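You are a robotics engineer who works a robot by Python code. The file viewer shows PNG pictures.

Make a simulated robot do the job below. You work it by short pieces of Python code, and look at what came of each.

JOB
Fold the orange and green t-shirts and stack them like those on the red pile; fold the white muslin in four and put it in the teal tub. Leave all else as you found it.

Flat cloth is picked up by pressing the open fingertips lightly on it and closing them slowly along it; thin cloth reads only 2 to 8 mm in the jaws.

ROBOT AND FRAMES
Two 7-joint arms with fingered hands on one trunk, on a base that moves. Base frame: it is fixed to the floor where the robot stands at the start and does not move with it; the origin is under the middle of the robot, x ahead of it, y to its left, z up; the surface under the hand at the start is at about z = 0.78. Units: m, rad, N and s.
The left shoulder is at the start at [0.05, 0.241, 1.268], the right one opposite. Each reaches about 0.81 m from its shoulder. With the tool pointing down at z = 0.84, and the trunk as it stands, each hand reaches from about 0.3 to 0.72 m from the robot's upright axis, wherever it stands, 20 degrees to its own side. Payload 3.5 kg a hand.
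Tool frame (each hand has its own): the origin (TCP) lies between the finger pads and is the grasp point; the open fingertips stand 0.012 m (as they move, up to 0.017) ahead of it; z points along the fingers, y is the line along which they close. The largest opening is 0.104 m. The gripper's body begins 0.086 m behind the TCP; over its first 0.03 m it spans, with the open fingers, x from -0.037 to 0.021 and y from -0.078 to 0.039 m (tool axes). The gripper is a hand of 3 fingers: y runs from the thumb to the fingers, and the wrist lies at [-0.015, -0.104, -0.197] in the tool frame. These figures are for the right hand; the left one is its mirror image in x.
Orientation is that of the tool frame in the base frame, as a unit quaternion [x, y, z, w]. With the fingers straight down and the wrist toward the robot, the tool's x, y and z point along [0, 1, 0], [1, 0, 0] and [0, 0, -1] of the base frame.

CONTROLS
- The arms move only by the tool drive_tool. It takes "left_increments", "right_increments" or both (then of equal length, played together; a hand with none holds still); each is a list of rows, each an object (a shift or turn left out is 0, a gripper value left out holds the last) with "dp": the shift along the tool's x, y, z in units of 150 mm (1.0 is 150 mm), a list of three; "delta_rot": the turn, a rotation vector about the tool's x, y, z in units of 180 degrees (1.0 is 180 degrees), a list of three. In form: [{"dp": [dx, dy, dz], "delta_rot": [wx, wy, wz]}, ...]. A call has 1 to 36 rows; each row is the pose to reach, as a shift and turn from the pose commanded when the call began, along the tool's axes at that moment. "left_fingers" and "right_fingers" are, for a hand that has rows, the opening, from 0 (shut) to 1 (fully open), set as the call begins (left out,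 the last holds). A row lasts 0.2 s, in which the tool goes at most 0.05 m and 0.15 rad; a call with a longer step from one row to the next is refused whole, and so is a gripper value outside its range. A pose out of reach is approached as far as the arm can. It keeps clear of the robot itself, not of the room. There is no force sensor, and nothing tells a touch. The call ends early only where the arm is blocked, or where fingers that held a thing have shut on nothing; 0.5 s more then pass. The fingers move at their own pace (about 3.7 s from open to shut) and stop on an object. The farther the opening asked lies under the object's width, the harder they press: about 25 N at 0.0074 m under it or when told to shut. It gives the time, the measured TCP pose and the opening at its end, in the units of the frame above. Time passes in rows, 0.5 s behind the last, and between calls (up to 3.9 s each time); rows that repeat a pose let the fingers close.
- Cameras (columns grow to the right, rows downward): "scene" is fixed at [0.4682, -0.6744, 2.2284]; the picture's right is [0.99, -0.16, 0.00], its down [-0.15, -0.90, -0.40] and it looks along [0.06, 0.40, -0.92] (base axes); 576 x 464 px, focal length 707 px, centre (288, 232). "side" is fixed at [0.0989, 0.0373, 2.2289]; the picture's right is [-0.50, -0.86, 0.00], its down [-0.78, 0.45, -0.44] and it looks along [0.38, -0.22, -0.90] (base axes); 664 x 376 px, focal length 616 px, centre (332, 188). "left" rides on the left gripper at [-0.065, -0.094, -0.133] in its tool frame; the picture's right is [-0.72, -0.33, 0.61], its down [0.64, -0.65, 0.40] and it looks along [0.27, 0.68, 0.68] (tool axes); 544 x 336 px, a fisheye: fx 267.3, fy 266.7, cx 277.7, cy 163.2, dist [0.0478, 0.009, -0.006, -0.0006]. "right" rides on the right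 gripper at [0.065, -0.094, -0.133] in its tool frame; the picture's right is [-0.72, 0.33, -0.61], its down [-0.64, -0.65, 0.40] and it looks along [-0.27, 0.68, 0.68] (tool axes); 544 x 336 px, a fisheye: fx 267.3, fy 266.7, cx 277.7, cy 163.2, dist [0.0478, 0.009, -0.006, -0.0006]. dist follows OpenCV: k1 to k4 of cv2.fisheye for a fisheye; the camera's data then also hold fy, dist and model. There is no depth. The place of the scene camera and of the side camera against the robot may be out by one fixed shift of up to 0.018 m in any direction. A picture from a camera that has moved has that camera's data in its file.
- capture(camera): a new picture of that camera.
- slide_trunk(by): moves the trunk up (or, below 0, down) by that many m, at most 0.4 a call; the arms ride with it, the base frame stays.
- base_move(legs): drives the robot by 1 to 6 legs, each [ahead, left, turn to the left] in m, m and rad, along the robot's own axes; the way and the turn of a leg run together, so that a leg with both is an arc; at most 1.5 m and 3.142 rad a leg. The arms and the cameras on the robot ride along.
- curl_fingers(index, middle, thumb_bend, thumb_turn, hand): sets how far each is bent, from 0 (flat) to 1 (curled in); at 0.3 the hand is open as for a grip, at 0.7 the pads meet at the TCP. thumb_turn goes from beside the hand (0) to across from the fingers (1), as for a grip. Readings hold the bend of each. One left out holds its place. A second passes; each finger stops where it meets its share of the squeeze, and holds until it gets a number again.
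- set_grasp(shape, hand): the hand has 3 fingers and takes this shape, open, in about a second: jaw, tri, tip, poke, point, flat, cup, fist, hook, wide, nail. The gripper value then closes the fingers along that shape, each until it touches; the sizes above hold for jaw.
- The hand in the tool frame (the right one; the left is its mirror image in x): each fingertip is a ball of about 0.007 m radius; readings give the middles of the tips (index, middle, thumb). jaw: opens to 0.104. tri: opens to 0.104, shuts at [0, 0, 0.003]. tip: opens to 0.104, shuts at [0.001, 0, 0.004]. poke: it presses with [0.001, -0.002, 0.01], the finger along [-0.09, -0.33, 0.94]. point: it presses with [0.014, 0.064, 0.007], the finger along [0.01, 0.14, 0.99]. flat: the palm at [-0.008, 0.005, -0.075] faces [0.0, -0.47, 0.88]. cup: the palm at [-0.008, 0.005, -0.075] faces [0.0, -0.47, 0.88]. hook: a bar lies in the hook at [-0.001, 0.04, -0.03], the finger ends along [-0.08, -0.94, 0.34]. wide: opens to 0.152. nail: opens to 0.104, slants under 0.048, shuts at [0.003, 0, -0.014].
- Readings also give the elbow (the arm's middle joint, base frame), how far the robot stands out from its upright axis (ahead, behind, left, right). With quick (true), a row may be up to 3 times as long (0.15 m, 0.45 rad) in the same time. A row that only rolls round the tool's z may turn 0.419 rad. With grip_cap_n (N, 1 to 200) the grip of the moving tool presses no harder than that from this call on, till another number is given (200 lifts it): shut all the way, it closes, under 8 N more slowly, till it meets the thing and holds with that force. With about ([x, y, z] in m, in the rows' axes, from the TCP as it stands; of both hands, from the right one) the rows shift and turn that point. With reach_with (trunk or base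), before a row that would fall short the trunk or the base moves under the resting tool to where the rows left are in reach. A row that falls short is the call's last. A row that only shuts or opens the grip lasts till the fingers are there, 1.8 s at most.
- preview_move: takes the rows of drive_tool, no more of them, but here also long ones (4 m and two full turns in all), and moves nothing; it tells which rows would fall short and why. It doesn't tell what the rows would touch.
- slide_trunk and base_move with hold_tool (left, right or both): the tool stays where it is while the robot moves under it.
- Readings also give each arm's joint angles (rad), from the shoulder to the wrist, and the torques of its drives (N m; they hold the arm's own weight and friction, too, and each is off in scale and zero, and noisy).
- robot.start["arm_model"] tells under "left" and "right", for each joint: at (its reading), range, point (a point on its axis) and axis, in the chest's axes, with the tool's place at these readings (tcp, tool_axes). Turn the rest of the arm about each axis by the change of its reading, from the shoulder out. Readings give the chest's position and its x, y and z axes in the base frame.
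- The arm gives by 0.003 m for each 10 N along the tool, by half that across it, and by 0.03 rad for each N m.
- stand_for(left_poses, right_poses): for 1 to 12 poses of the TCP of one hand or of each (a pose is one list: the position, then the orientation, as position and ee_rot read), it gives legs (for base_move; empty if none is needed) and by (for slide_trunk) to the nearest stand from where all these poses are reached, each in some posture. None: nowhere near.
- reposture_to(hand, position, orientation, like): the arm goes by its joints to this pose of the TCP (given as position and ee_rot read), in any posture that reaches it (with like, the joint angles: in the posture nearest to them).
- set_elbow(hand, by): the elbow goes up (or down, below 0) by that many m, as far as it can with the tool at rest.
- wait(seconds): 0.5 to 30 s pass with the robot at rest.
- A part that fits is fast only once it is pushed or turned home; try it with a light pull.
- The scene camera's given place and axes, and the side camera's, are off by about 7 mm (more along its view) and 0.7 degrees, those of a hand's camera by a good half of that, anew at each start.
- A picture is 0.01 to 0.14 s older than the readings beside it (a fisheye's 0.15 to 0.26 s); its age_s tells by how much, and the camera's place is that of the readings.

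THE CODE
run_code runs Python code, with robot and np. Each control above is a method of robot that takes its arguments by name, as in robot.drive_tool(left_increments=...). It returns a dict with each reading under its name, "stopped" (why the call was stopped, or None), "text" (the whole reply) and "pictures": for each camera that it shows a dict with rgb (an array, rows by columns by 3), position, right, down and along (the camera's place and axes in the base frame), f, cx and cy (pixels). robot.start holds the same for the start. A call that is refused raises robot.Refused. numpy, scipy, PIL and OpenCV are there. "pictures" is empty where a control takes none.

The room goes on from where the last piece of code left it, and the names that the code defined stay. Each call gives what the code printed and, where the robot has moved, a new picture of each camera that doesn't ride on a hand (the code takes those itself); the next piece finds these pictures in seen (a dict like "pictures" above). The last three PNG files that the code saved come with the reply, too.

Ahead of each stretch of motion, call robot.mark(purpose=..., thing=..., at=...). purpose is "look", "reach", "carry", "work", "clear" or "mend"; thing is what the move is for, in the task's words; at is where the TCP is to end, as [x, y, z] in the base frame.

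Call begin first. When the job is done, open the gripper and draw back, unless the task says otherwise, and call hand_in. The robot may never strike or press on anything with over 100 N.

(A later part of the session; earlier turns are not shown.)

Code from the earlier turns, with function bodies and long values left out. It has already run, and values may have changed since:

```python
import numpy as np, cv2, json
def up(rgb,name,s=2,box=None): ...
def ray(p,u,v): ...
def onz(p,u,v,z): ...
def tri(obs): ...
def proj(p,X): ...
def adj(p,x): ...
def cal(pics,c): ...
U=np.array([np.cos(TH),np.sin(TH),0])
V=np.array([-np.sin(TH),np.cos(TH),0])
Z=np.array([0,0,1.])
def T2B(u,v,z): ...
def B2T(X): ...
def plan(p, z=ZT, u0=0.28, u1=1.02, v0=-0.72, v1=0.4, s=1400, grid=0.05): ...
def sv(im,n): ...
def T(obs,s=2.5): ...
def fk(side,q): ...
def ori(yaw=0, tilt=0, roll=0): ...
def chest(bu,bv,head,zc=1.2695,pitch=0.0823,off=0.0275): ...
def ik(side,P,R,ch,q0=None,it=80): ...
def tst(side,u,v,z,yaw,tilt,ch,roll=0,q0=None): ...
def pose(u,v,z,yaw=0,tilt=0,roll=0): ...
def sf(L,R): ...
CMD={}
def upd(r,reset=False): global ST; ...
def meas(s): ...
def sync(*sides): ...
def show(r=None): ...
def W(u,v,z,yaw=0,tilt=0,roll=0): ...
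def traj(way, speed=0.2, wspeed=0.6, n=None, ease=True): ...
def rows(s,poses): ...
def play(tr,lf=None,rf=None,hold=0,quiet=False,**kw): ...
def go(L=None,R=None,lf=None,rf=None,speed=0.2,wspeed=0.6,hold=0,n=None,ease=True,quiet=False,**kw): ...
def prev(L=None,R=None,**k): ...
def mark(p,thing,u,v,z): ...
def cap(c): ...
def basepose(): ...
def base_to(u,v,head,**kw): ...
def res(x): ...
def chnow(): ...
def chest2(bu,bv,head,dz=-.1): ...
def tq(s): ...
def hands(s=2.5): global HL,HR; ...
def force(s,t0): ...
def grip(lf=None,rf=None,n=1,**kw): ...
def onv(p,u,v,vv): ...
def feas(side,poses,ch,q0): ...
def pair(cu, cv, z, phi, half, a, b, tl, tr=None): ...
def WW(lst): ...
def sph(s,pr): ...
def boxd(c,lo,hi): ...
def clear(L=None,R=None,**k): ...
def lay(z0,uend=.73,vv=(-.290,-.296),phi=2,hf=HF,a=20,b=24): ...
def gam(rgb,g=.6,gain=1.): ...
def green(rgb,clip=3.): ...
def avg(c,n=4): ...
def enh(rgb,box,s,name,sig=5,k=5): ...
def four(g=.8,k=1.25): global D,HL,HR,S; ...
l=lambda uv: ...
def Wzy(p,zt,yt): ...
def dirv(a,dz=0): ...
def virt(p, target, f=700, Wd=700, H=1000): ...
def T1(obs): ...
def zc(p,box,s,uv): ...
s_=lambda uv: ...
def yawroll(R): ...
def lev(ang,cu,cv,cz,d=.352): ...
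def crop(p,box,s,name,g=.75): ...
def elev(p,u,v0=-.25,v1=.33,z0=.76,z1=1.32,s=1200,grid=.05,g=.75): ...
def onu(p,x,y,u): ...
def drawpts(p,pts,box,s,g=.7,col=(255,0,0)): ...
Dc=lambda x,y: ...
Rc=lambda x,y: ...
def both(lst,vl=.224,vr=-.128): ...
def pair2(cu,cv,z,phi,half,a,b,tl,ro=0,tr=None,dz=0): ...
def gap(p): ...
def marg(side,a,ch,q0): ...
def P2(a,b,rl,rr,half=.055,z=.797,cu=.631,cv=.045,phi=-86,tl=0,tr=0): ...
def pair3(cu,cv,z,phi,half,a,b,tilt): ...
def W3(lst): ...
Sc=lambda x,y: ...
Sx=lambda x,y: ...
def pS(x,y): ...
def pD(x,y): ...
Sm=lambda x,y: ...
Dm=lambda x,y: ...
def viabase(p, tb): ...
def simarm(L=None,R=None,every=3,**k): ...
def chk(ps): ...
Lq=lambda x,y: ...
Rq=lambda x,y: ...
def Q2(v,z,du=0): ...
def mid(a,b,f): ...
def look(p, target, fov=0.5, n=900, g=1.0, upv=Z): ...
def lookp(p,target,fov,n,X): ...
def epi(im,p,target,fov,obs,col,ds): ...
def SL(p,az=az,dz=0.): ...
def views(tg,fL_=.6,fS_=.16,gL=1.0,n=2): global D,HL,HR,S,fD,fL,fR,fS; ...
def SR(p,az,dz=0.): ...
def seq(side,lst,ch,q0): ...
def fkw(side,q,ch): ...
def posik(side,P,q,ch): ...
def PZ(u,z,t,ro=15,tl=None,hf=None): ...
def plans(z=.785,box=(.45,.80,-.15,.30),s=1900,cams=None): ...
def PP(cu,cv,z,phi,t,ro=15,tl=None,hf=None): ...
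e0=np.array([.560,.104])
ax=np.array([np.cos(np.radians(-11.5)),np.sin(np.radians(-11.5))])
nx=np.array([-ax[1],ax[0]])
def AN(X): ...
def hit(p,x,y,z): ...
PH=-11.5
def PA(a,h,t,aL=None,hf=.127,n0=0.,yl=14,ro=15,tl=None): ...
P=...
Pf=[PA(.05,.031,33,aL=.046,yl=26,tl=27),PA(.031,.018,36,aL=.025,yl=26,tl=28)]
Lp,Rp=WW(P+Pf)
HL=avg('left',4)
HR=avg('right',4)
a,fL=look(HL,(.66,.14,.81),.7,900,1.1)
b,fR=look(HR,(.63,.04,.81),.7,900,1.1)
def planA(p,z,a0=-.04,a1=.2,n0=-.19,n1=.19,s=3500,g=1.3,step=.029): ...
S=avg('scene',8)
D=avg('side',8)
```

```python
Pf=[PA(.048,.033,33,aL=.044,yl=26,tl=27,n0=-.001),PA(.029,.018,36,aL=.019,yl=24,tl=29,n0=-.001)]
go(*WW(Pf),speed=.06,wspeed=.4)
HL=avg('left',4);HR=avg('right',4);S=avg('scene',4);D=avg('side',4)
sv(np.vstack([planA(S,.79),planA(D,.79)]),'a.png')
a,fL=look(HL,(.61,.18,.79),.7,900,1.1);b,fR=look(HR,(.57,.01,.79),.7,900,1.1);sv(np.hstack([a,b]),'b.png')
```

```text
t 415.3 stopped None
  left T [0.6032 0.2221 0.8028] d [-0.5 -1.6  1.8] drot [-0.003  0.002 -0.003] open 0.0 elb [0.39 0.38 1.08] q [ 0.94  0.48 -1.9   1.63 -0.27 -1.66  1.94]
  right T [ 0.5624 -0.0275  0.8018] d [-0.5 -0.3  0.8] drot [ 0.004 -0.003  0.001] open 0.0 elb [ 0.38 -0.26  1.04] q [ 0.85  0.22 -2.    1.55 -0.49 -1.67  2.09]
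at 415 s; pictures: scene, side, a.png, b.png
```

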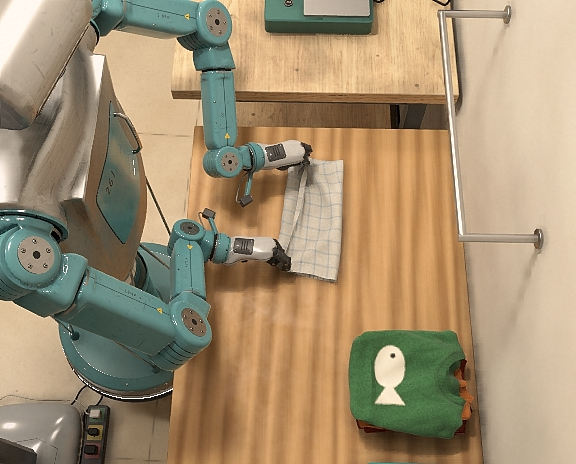

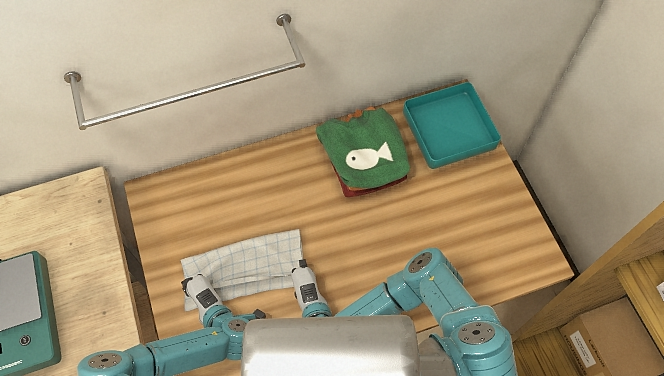

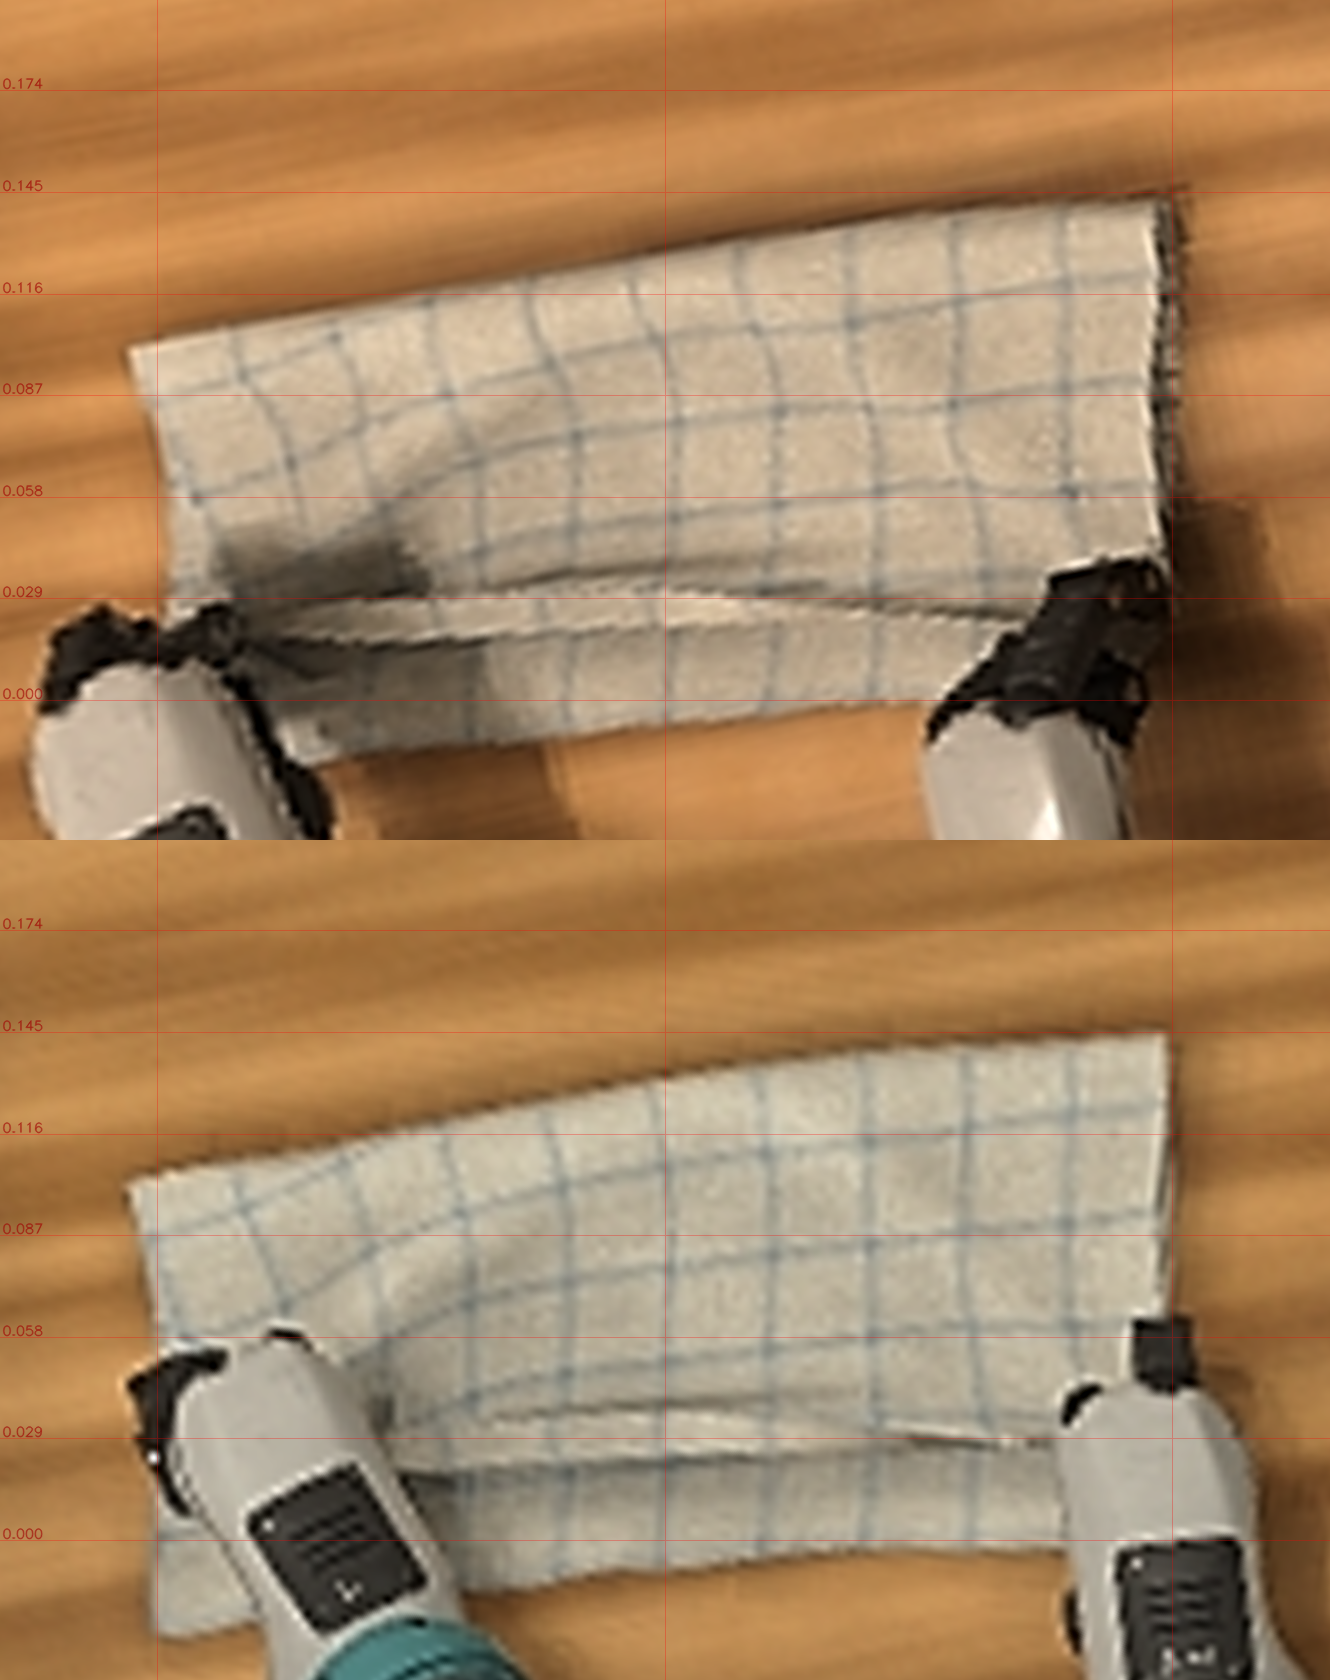

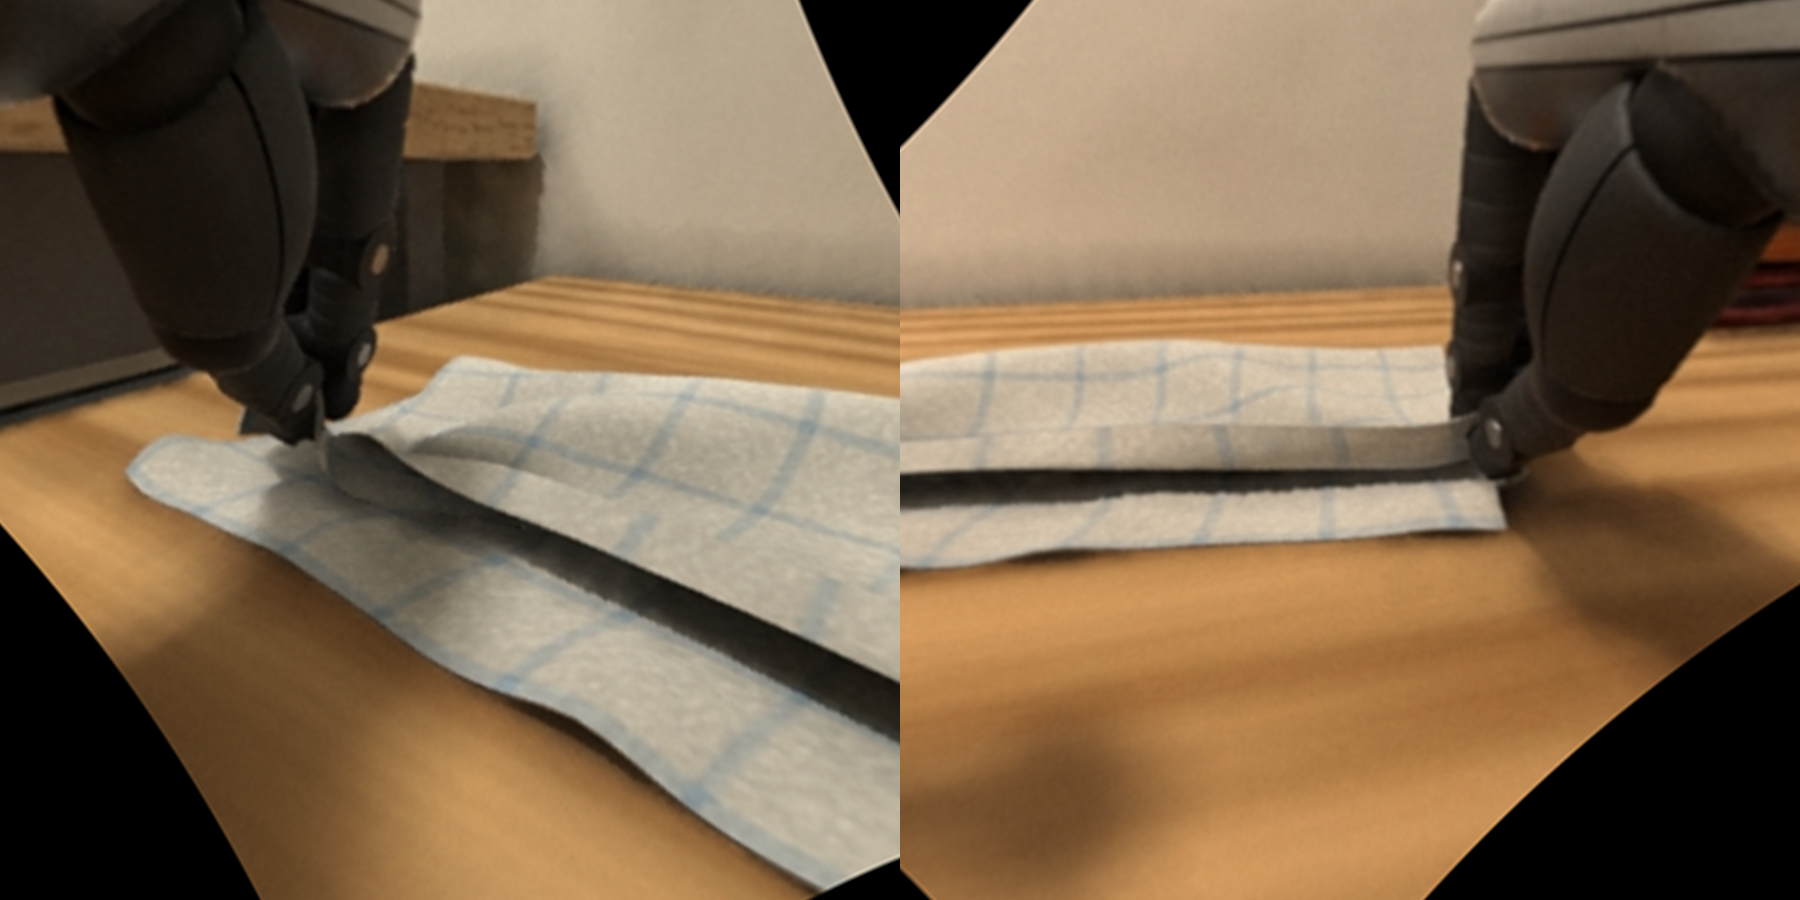

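```python
mark('mend','white muslin',.60,.225,.86)
c0=CMD['left']
go([(c0[0]+T2B(0,0,.003),c0[1])],None,lf=.35,n=5,ease=False,quiet=True)
HL1=avg('left',3)
go([W(.60,.226,.825,8,22,10),W(.592,.228,.865,0,12,4)],None,lf=.35,speed=.08,wspeed=.5)
HL=avg('left',4);HR=avg('right',4);S=avg('scene',4);D=avg('side',4)
sv(np.vstack([planA(S,.79,a0=-.07,a1=.17),planA(D,.79,a0=-.07,a1=.17)]),'a.png')
a,fL=look(HL,(.61,.21,.79),.45,900,1.0);b,_=look(HL1,(.61,.21,.79),.45,900,1.0);sv(np.hstack([b,a]),'b.png')
```

```text
t 419.2 stopped None
  left T [0.5917 0.2278 0.8662] d [-0.3 -0.2  1.2] drot [ 0.001  0.002 -0.001] open 0.0382 elb [0.38 0.47 1.17] q [ 1.21  0.85 -1.91  2.05  0.03 -1.22  1.74]
  right T [ 0.5624 -0.0278  0.8018] d [-0.5 -0.6  0.8] drot [ 0.008 -0.005  0.   ] open 0.0 elb [ 0.38 -0.26  1.04] q [ 0.85  0.22 -2.    1.56 -0.49 -1.67  2.08]
at 419 s; pictures: scene, side, a.png, b.png
```

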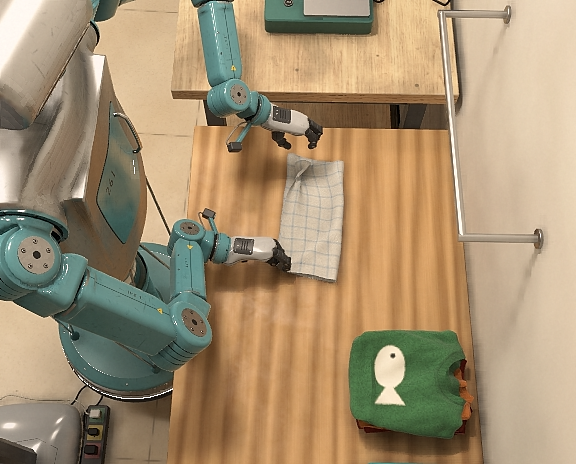

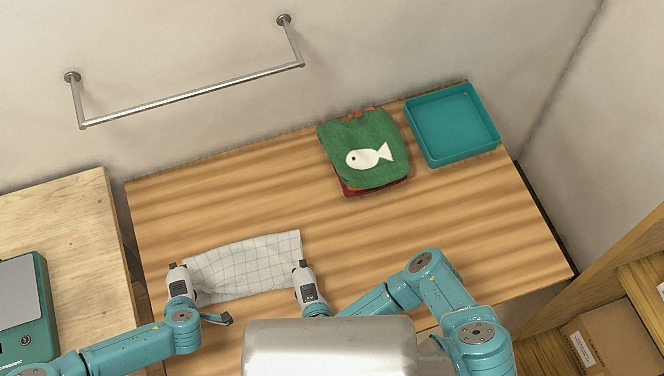

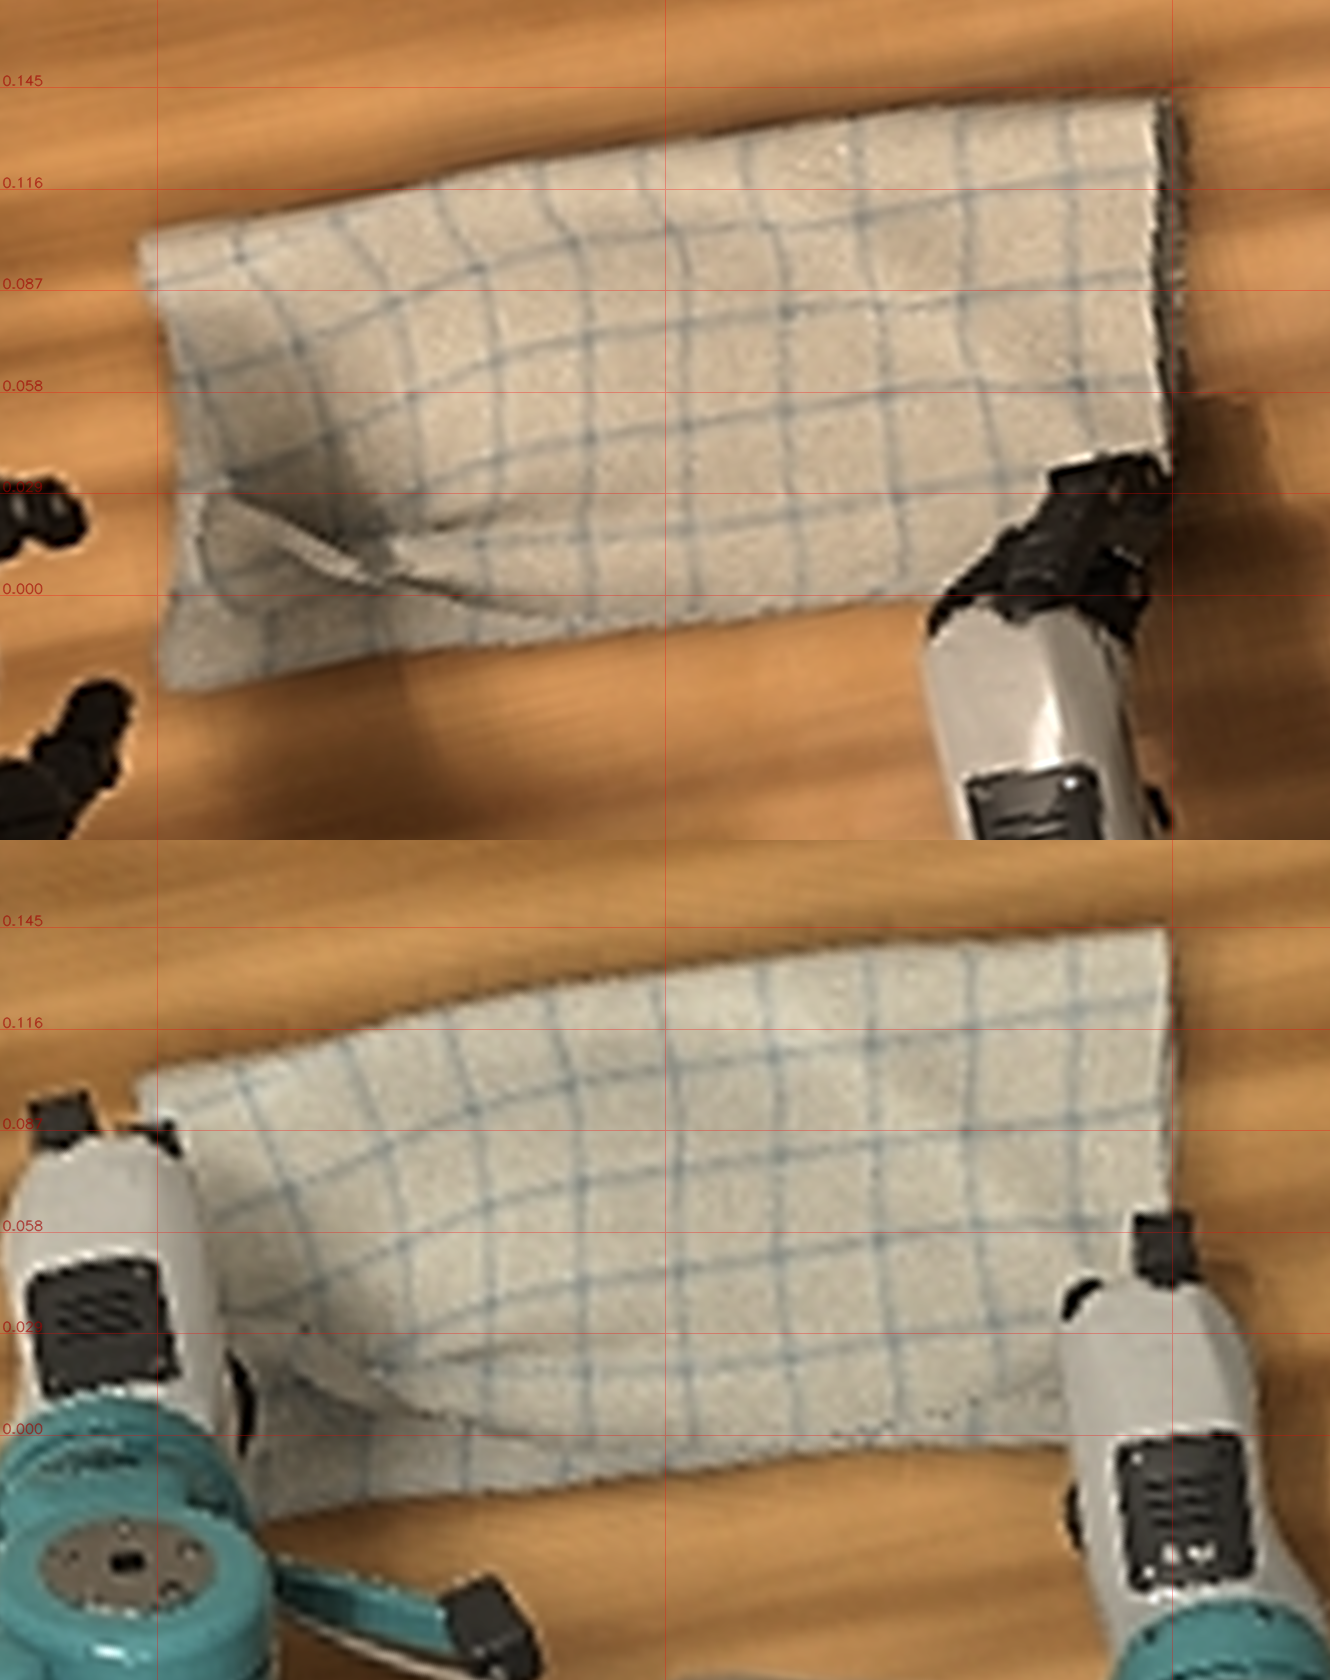

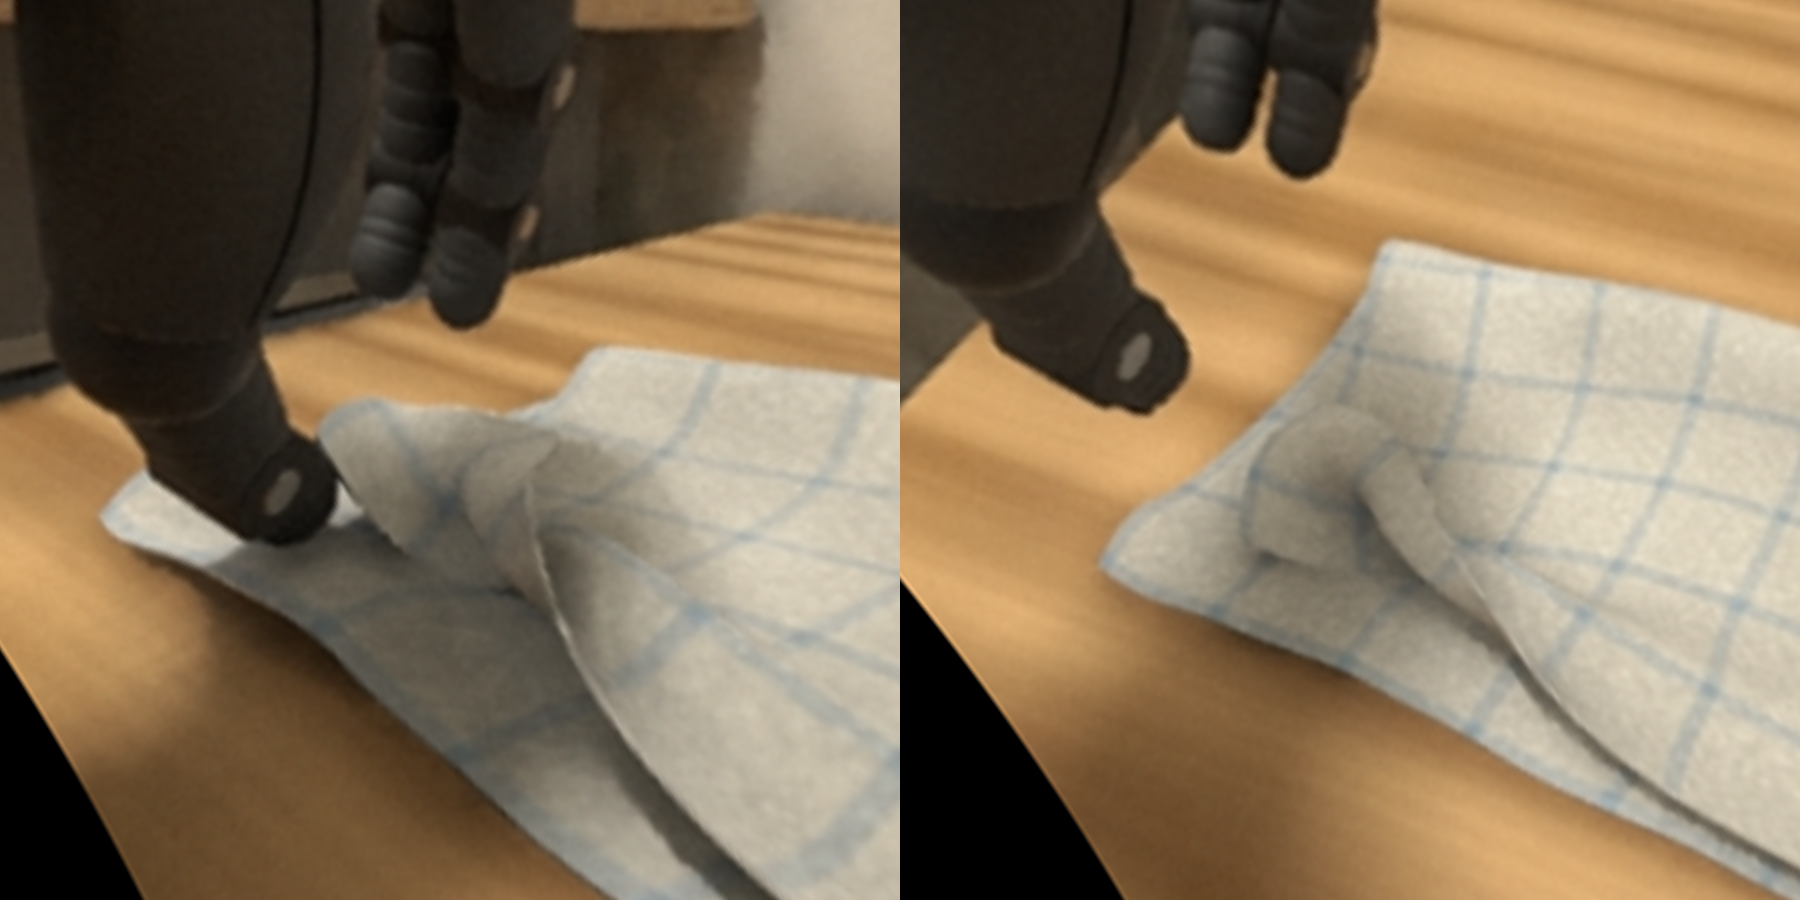

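```python
S=avg('scene',8);HL=avg('left',8)
tg=(.61,.21,.80)
i1,fS=look(S,tg,.045,850,1.0);a,fL=look(HL,tg,.36,850,1.0)
sv(np.hstack([i1,a]),'a.png')
```

```text
at 419 s; pictures: a.png
```

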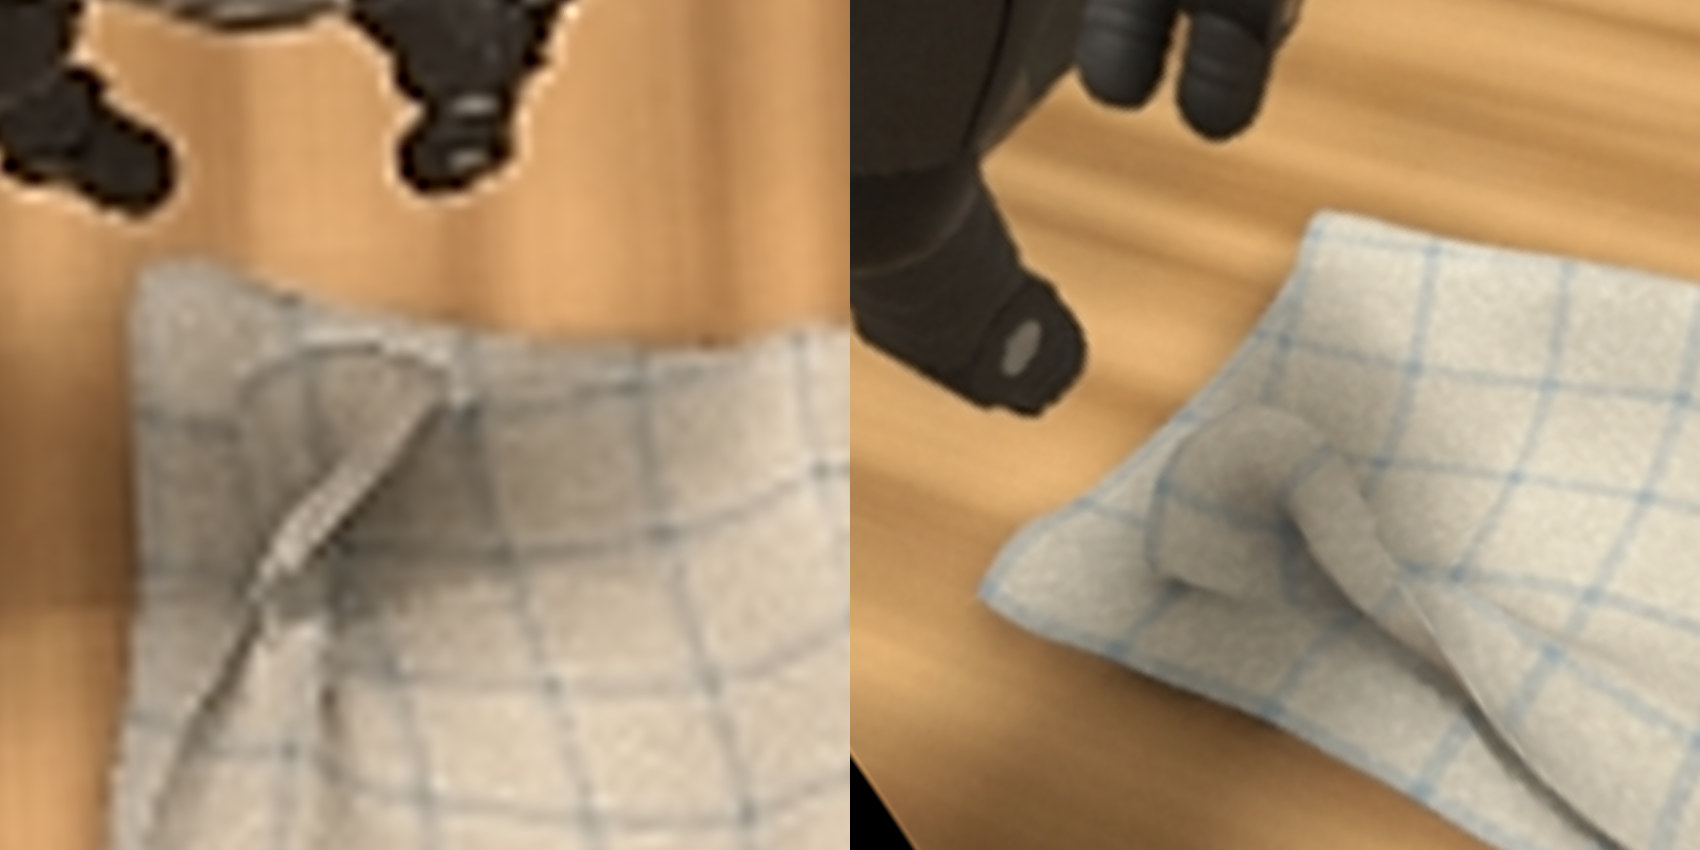

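```python
for nm,a,b in[('tip',(455,385),(478,445)),('base',(240,420),(313,572)),('mid',(335,345),(320,470)),('top edge',(265,590),(548,585)),('row3col1',(518,552),(608,575))]:
    X,e=T1([fS(*a),fL(*b)]);print(nm,X.round(3),AN(X).round(3),e)
```

```text
tip [0.613 0.206 0.803] [0.031 0.111] [0.0088 0.0088]
base [0.578 0.219 0.788] [-0.005  0.116] [0. 0.]
mid [0.595 0.226 0.797] [0.01  0.127] [0.0015 0.0015]
top edge [0.581 0.176 0.805] [0.007 0.074] [0.0004 0.0004]
row3col1 [0.618 0.181 0.778] [0.041 0.087] [0.0153 0.0153]
at 419 s; pictures: none, as the robot has not moved
```

```python
def TIP(a,n,z,yaw,tilt,off=(.0025,.0435,.004)):
    p=e0+ax*a+nx*n;R_=ori(yaw,tilt);return (T2B(p[0],p[1],z)-R_@np.array(off),R_)
yw=-18
Lp=[TIP(.062,.113,.83,-14,-4),TIP(.058,.112,.7955,yw,-8),TIP(.03,.114,.795,yw,-8),TIP(0,.118,.7965,yw,-8),TIP(-.035,.124,.798,yw,-8),TIP(-.062,.128,.801,yw,-8),TIP(-.07,.13,.83,yw,-6),TIP(-.06,.135,.88,-24,0)]
simarm(Lp,None,every=4,speed=[.1,.07,.05,.05,.05,.06,.1,.12]);clear(Lp,None);prev(Lp)
print([B2T(p).round(3).tolist() for p,r in Lp])
```

```text
left 0.0 [ 1.07  0.83 -1.59  1.8   0.54 -0.9   1.08] elb [0.37 0.46 1.14] wr [0.52 0.25 1.04]
left 0.0 [ 0.9   0.82 -1.44  1.76  0.58 -0.89  0.88] elb [0.35 0.46 1.12] wr [0.51 0.26 1.01]
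left 0.0 [ 0.75  0.91 -1.33  1.9   0.49 -0.93  0.89] elb [0.32 0.48 1.11] wr [0.47 0.27 1.02]
left 0.0 [ 0.62  1.   -1.25  2.02  0.42 -0.94  0.91] elb [0.29 0.5  1.11] wr [0.44 0.28 1.02]
left 0.0 [ 0.52  1.17 -1.17  2.24  0.36 -0.93  0.95] elb [0.25 0.53 1.14] wr [0.4  0.3  1.05]
left 0.0 [ 0.53  1.26 -1.12  2.3   0.41 -0.83  0.88] elb [0.25 0.54 1.17] wr [0.4  0.32 1.08]
10 {'l bench': (0.047, 7)}
10 rows: every row is in reach
left fingertips at the last pose, as now bent (base frame): [[0.544, 0.152, 0.881], [0.555, 0.165, 0.881], [0.506, 0.185, 0.882]]
[[0.601, 0.21, 0.837], [0.598, 0.213, 0.806], [0.571, 0.22, 0.805], [0.542, 0.23, 0.807], [0.509, 0.243, 0.808], [0.484, 0.253, 0.811], [0.476, 0.256, 0.839], [0.487, 0.264, 0.884]]
at 419 s; pictures: scene, side
```

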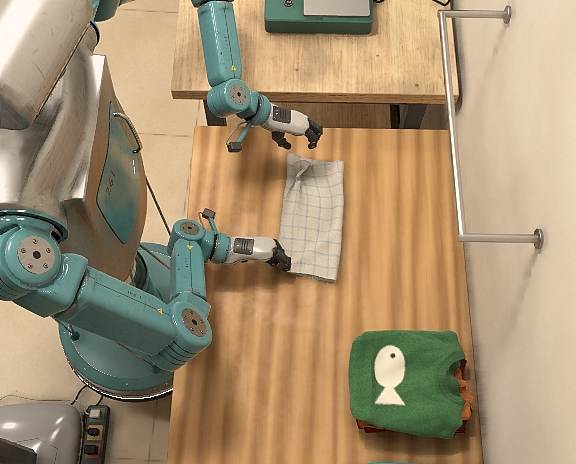

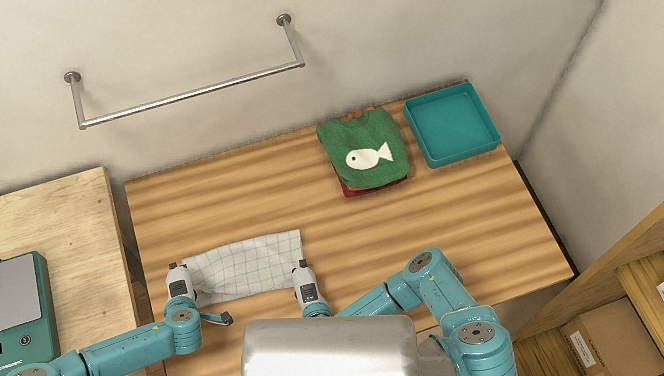

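```python
mark('mend','white muslin',.484,.253,.811)
go(Lp[:7],None,lf=.7,speed=[.06,.05,.05,.05,.05,.06,.1],wspeed=.4)
HL=avg('left',4);S=avg('scene',4);D=avg('side',4)
sv(np.vstack([planA(S,.79,a0=-.08,a1=.16),planA(D,.79,a0=-.08,a1=.16)]),'a.png')
a,fL=look(HL,(.59,.21,.79),.45,900,1.0);sv(a,'b.png')
```

```text
t 424.5 stopped None
  left T [0.4764 0.2556 0.8394] d [ 0.6 -0.7  0.9] drot [-0.003  0.002 -0.006] open 0.0716 elb [0.32 0.52 1.2 ] q [ 1.26  1.11 -2.04  2.21  0.24 -0.87  1.38]
  right T [ 0.5622 -0.0277  0.8016] d [-0.7 -0.5  0.6] drot [ 0.008 -0.005  0.   ] open 0.0 elb [ 0.38 -0.26  1.04] q [ 0.85  0.22 -2.    1.55 -0.49 -1.66  2.09]
at 424 s; pictures: scene, side, a.png, b.png
```

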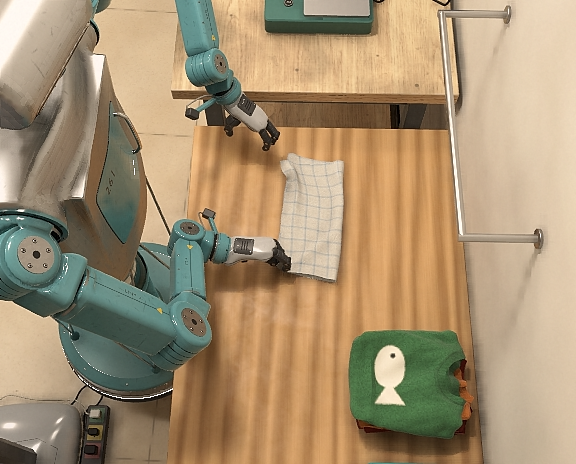

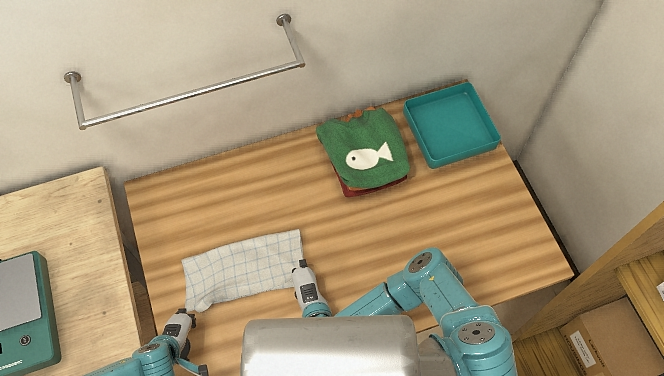

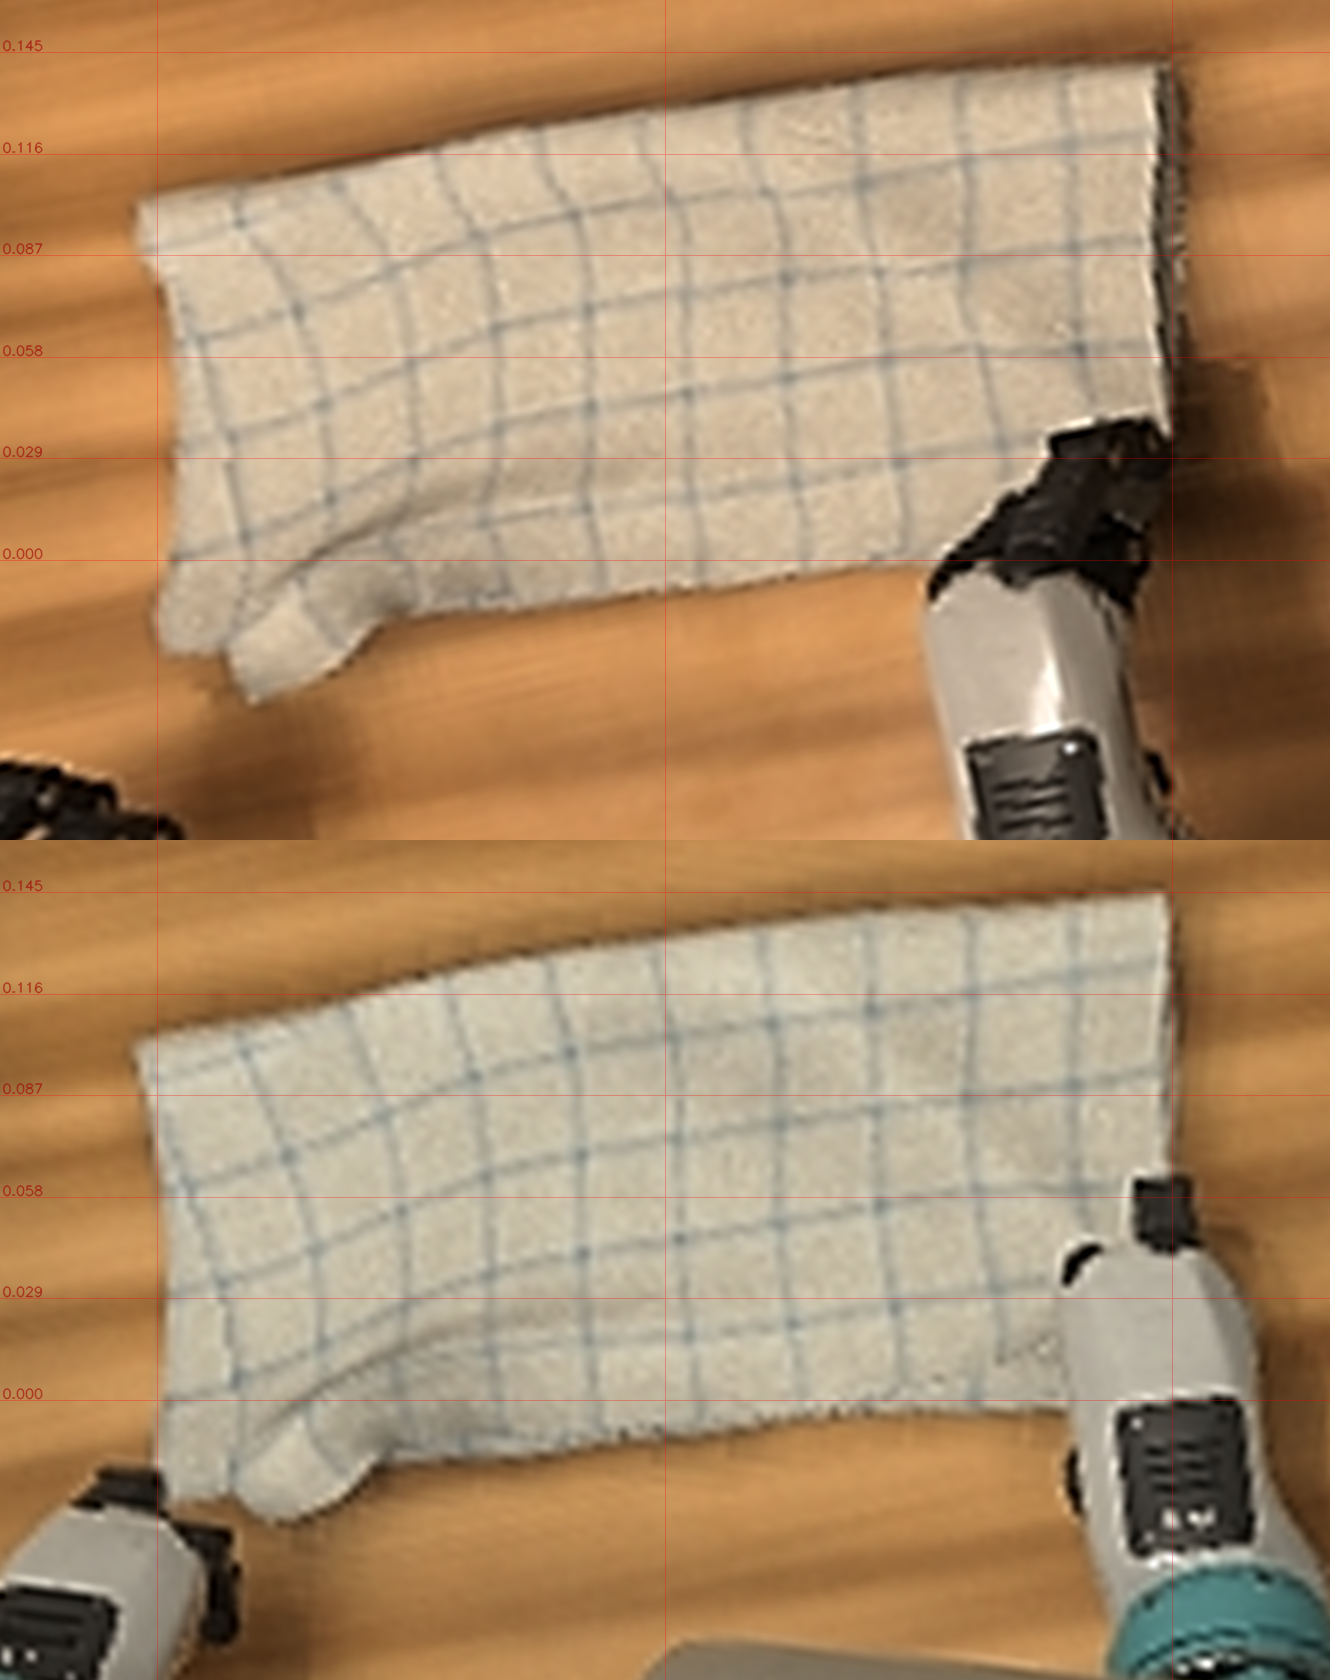

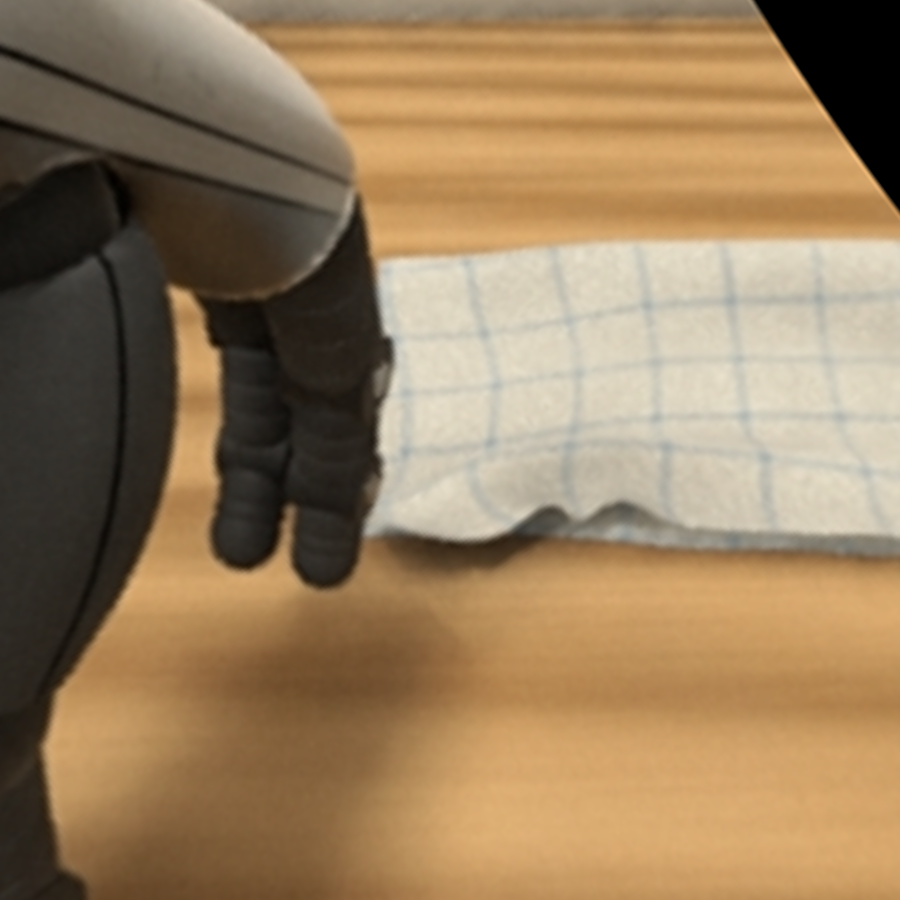

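```python
D=avg('side',10);S=avg('scene',6)
D_home=D;S_home=S
a=plan(D,.83,.62,.98,-.70,-.14,s=2400,grid=.02);sv(a,'a.png')
a=plan(S,.80,.62,.98,-.50,-.14,s=2400,grid=.02);sv(a,'b.png')
crop(D,(395,70,510,175),10,'c.png',.9)
```

```text
at 424 s; pictures: a.png, b.png, c.png
```

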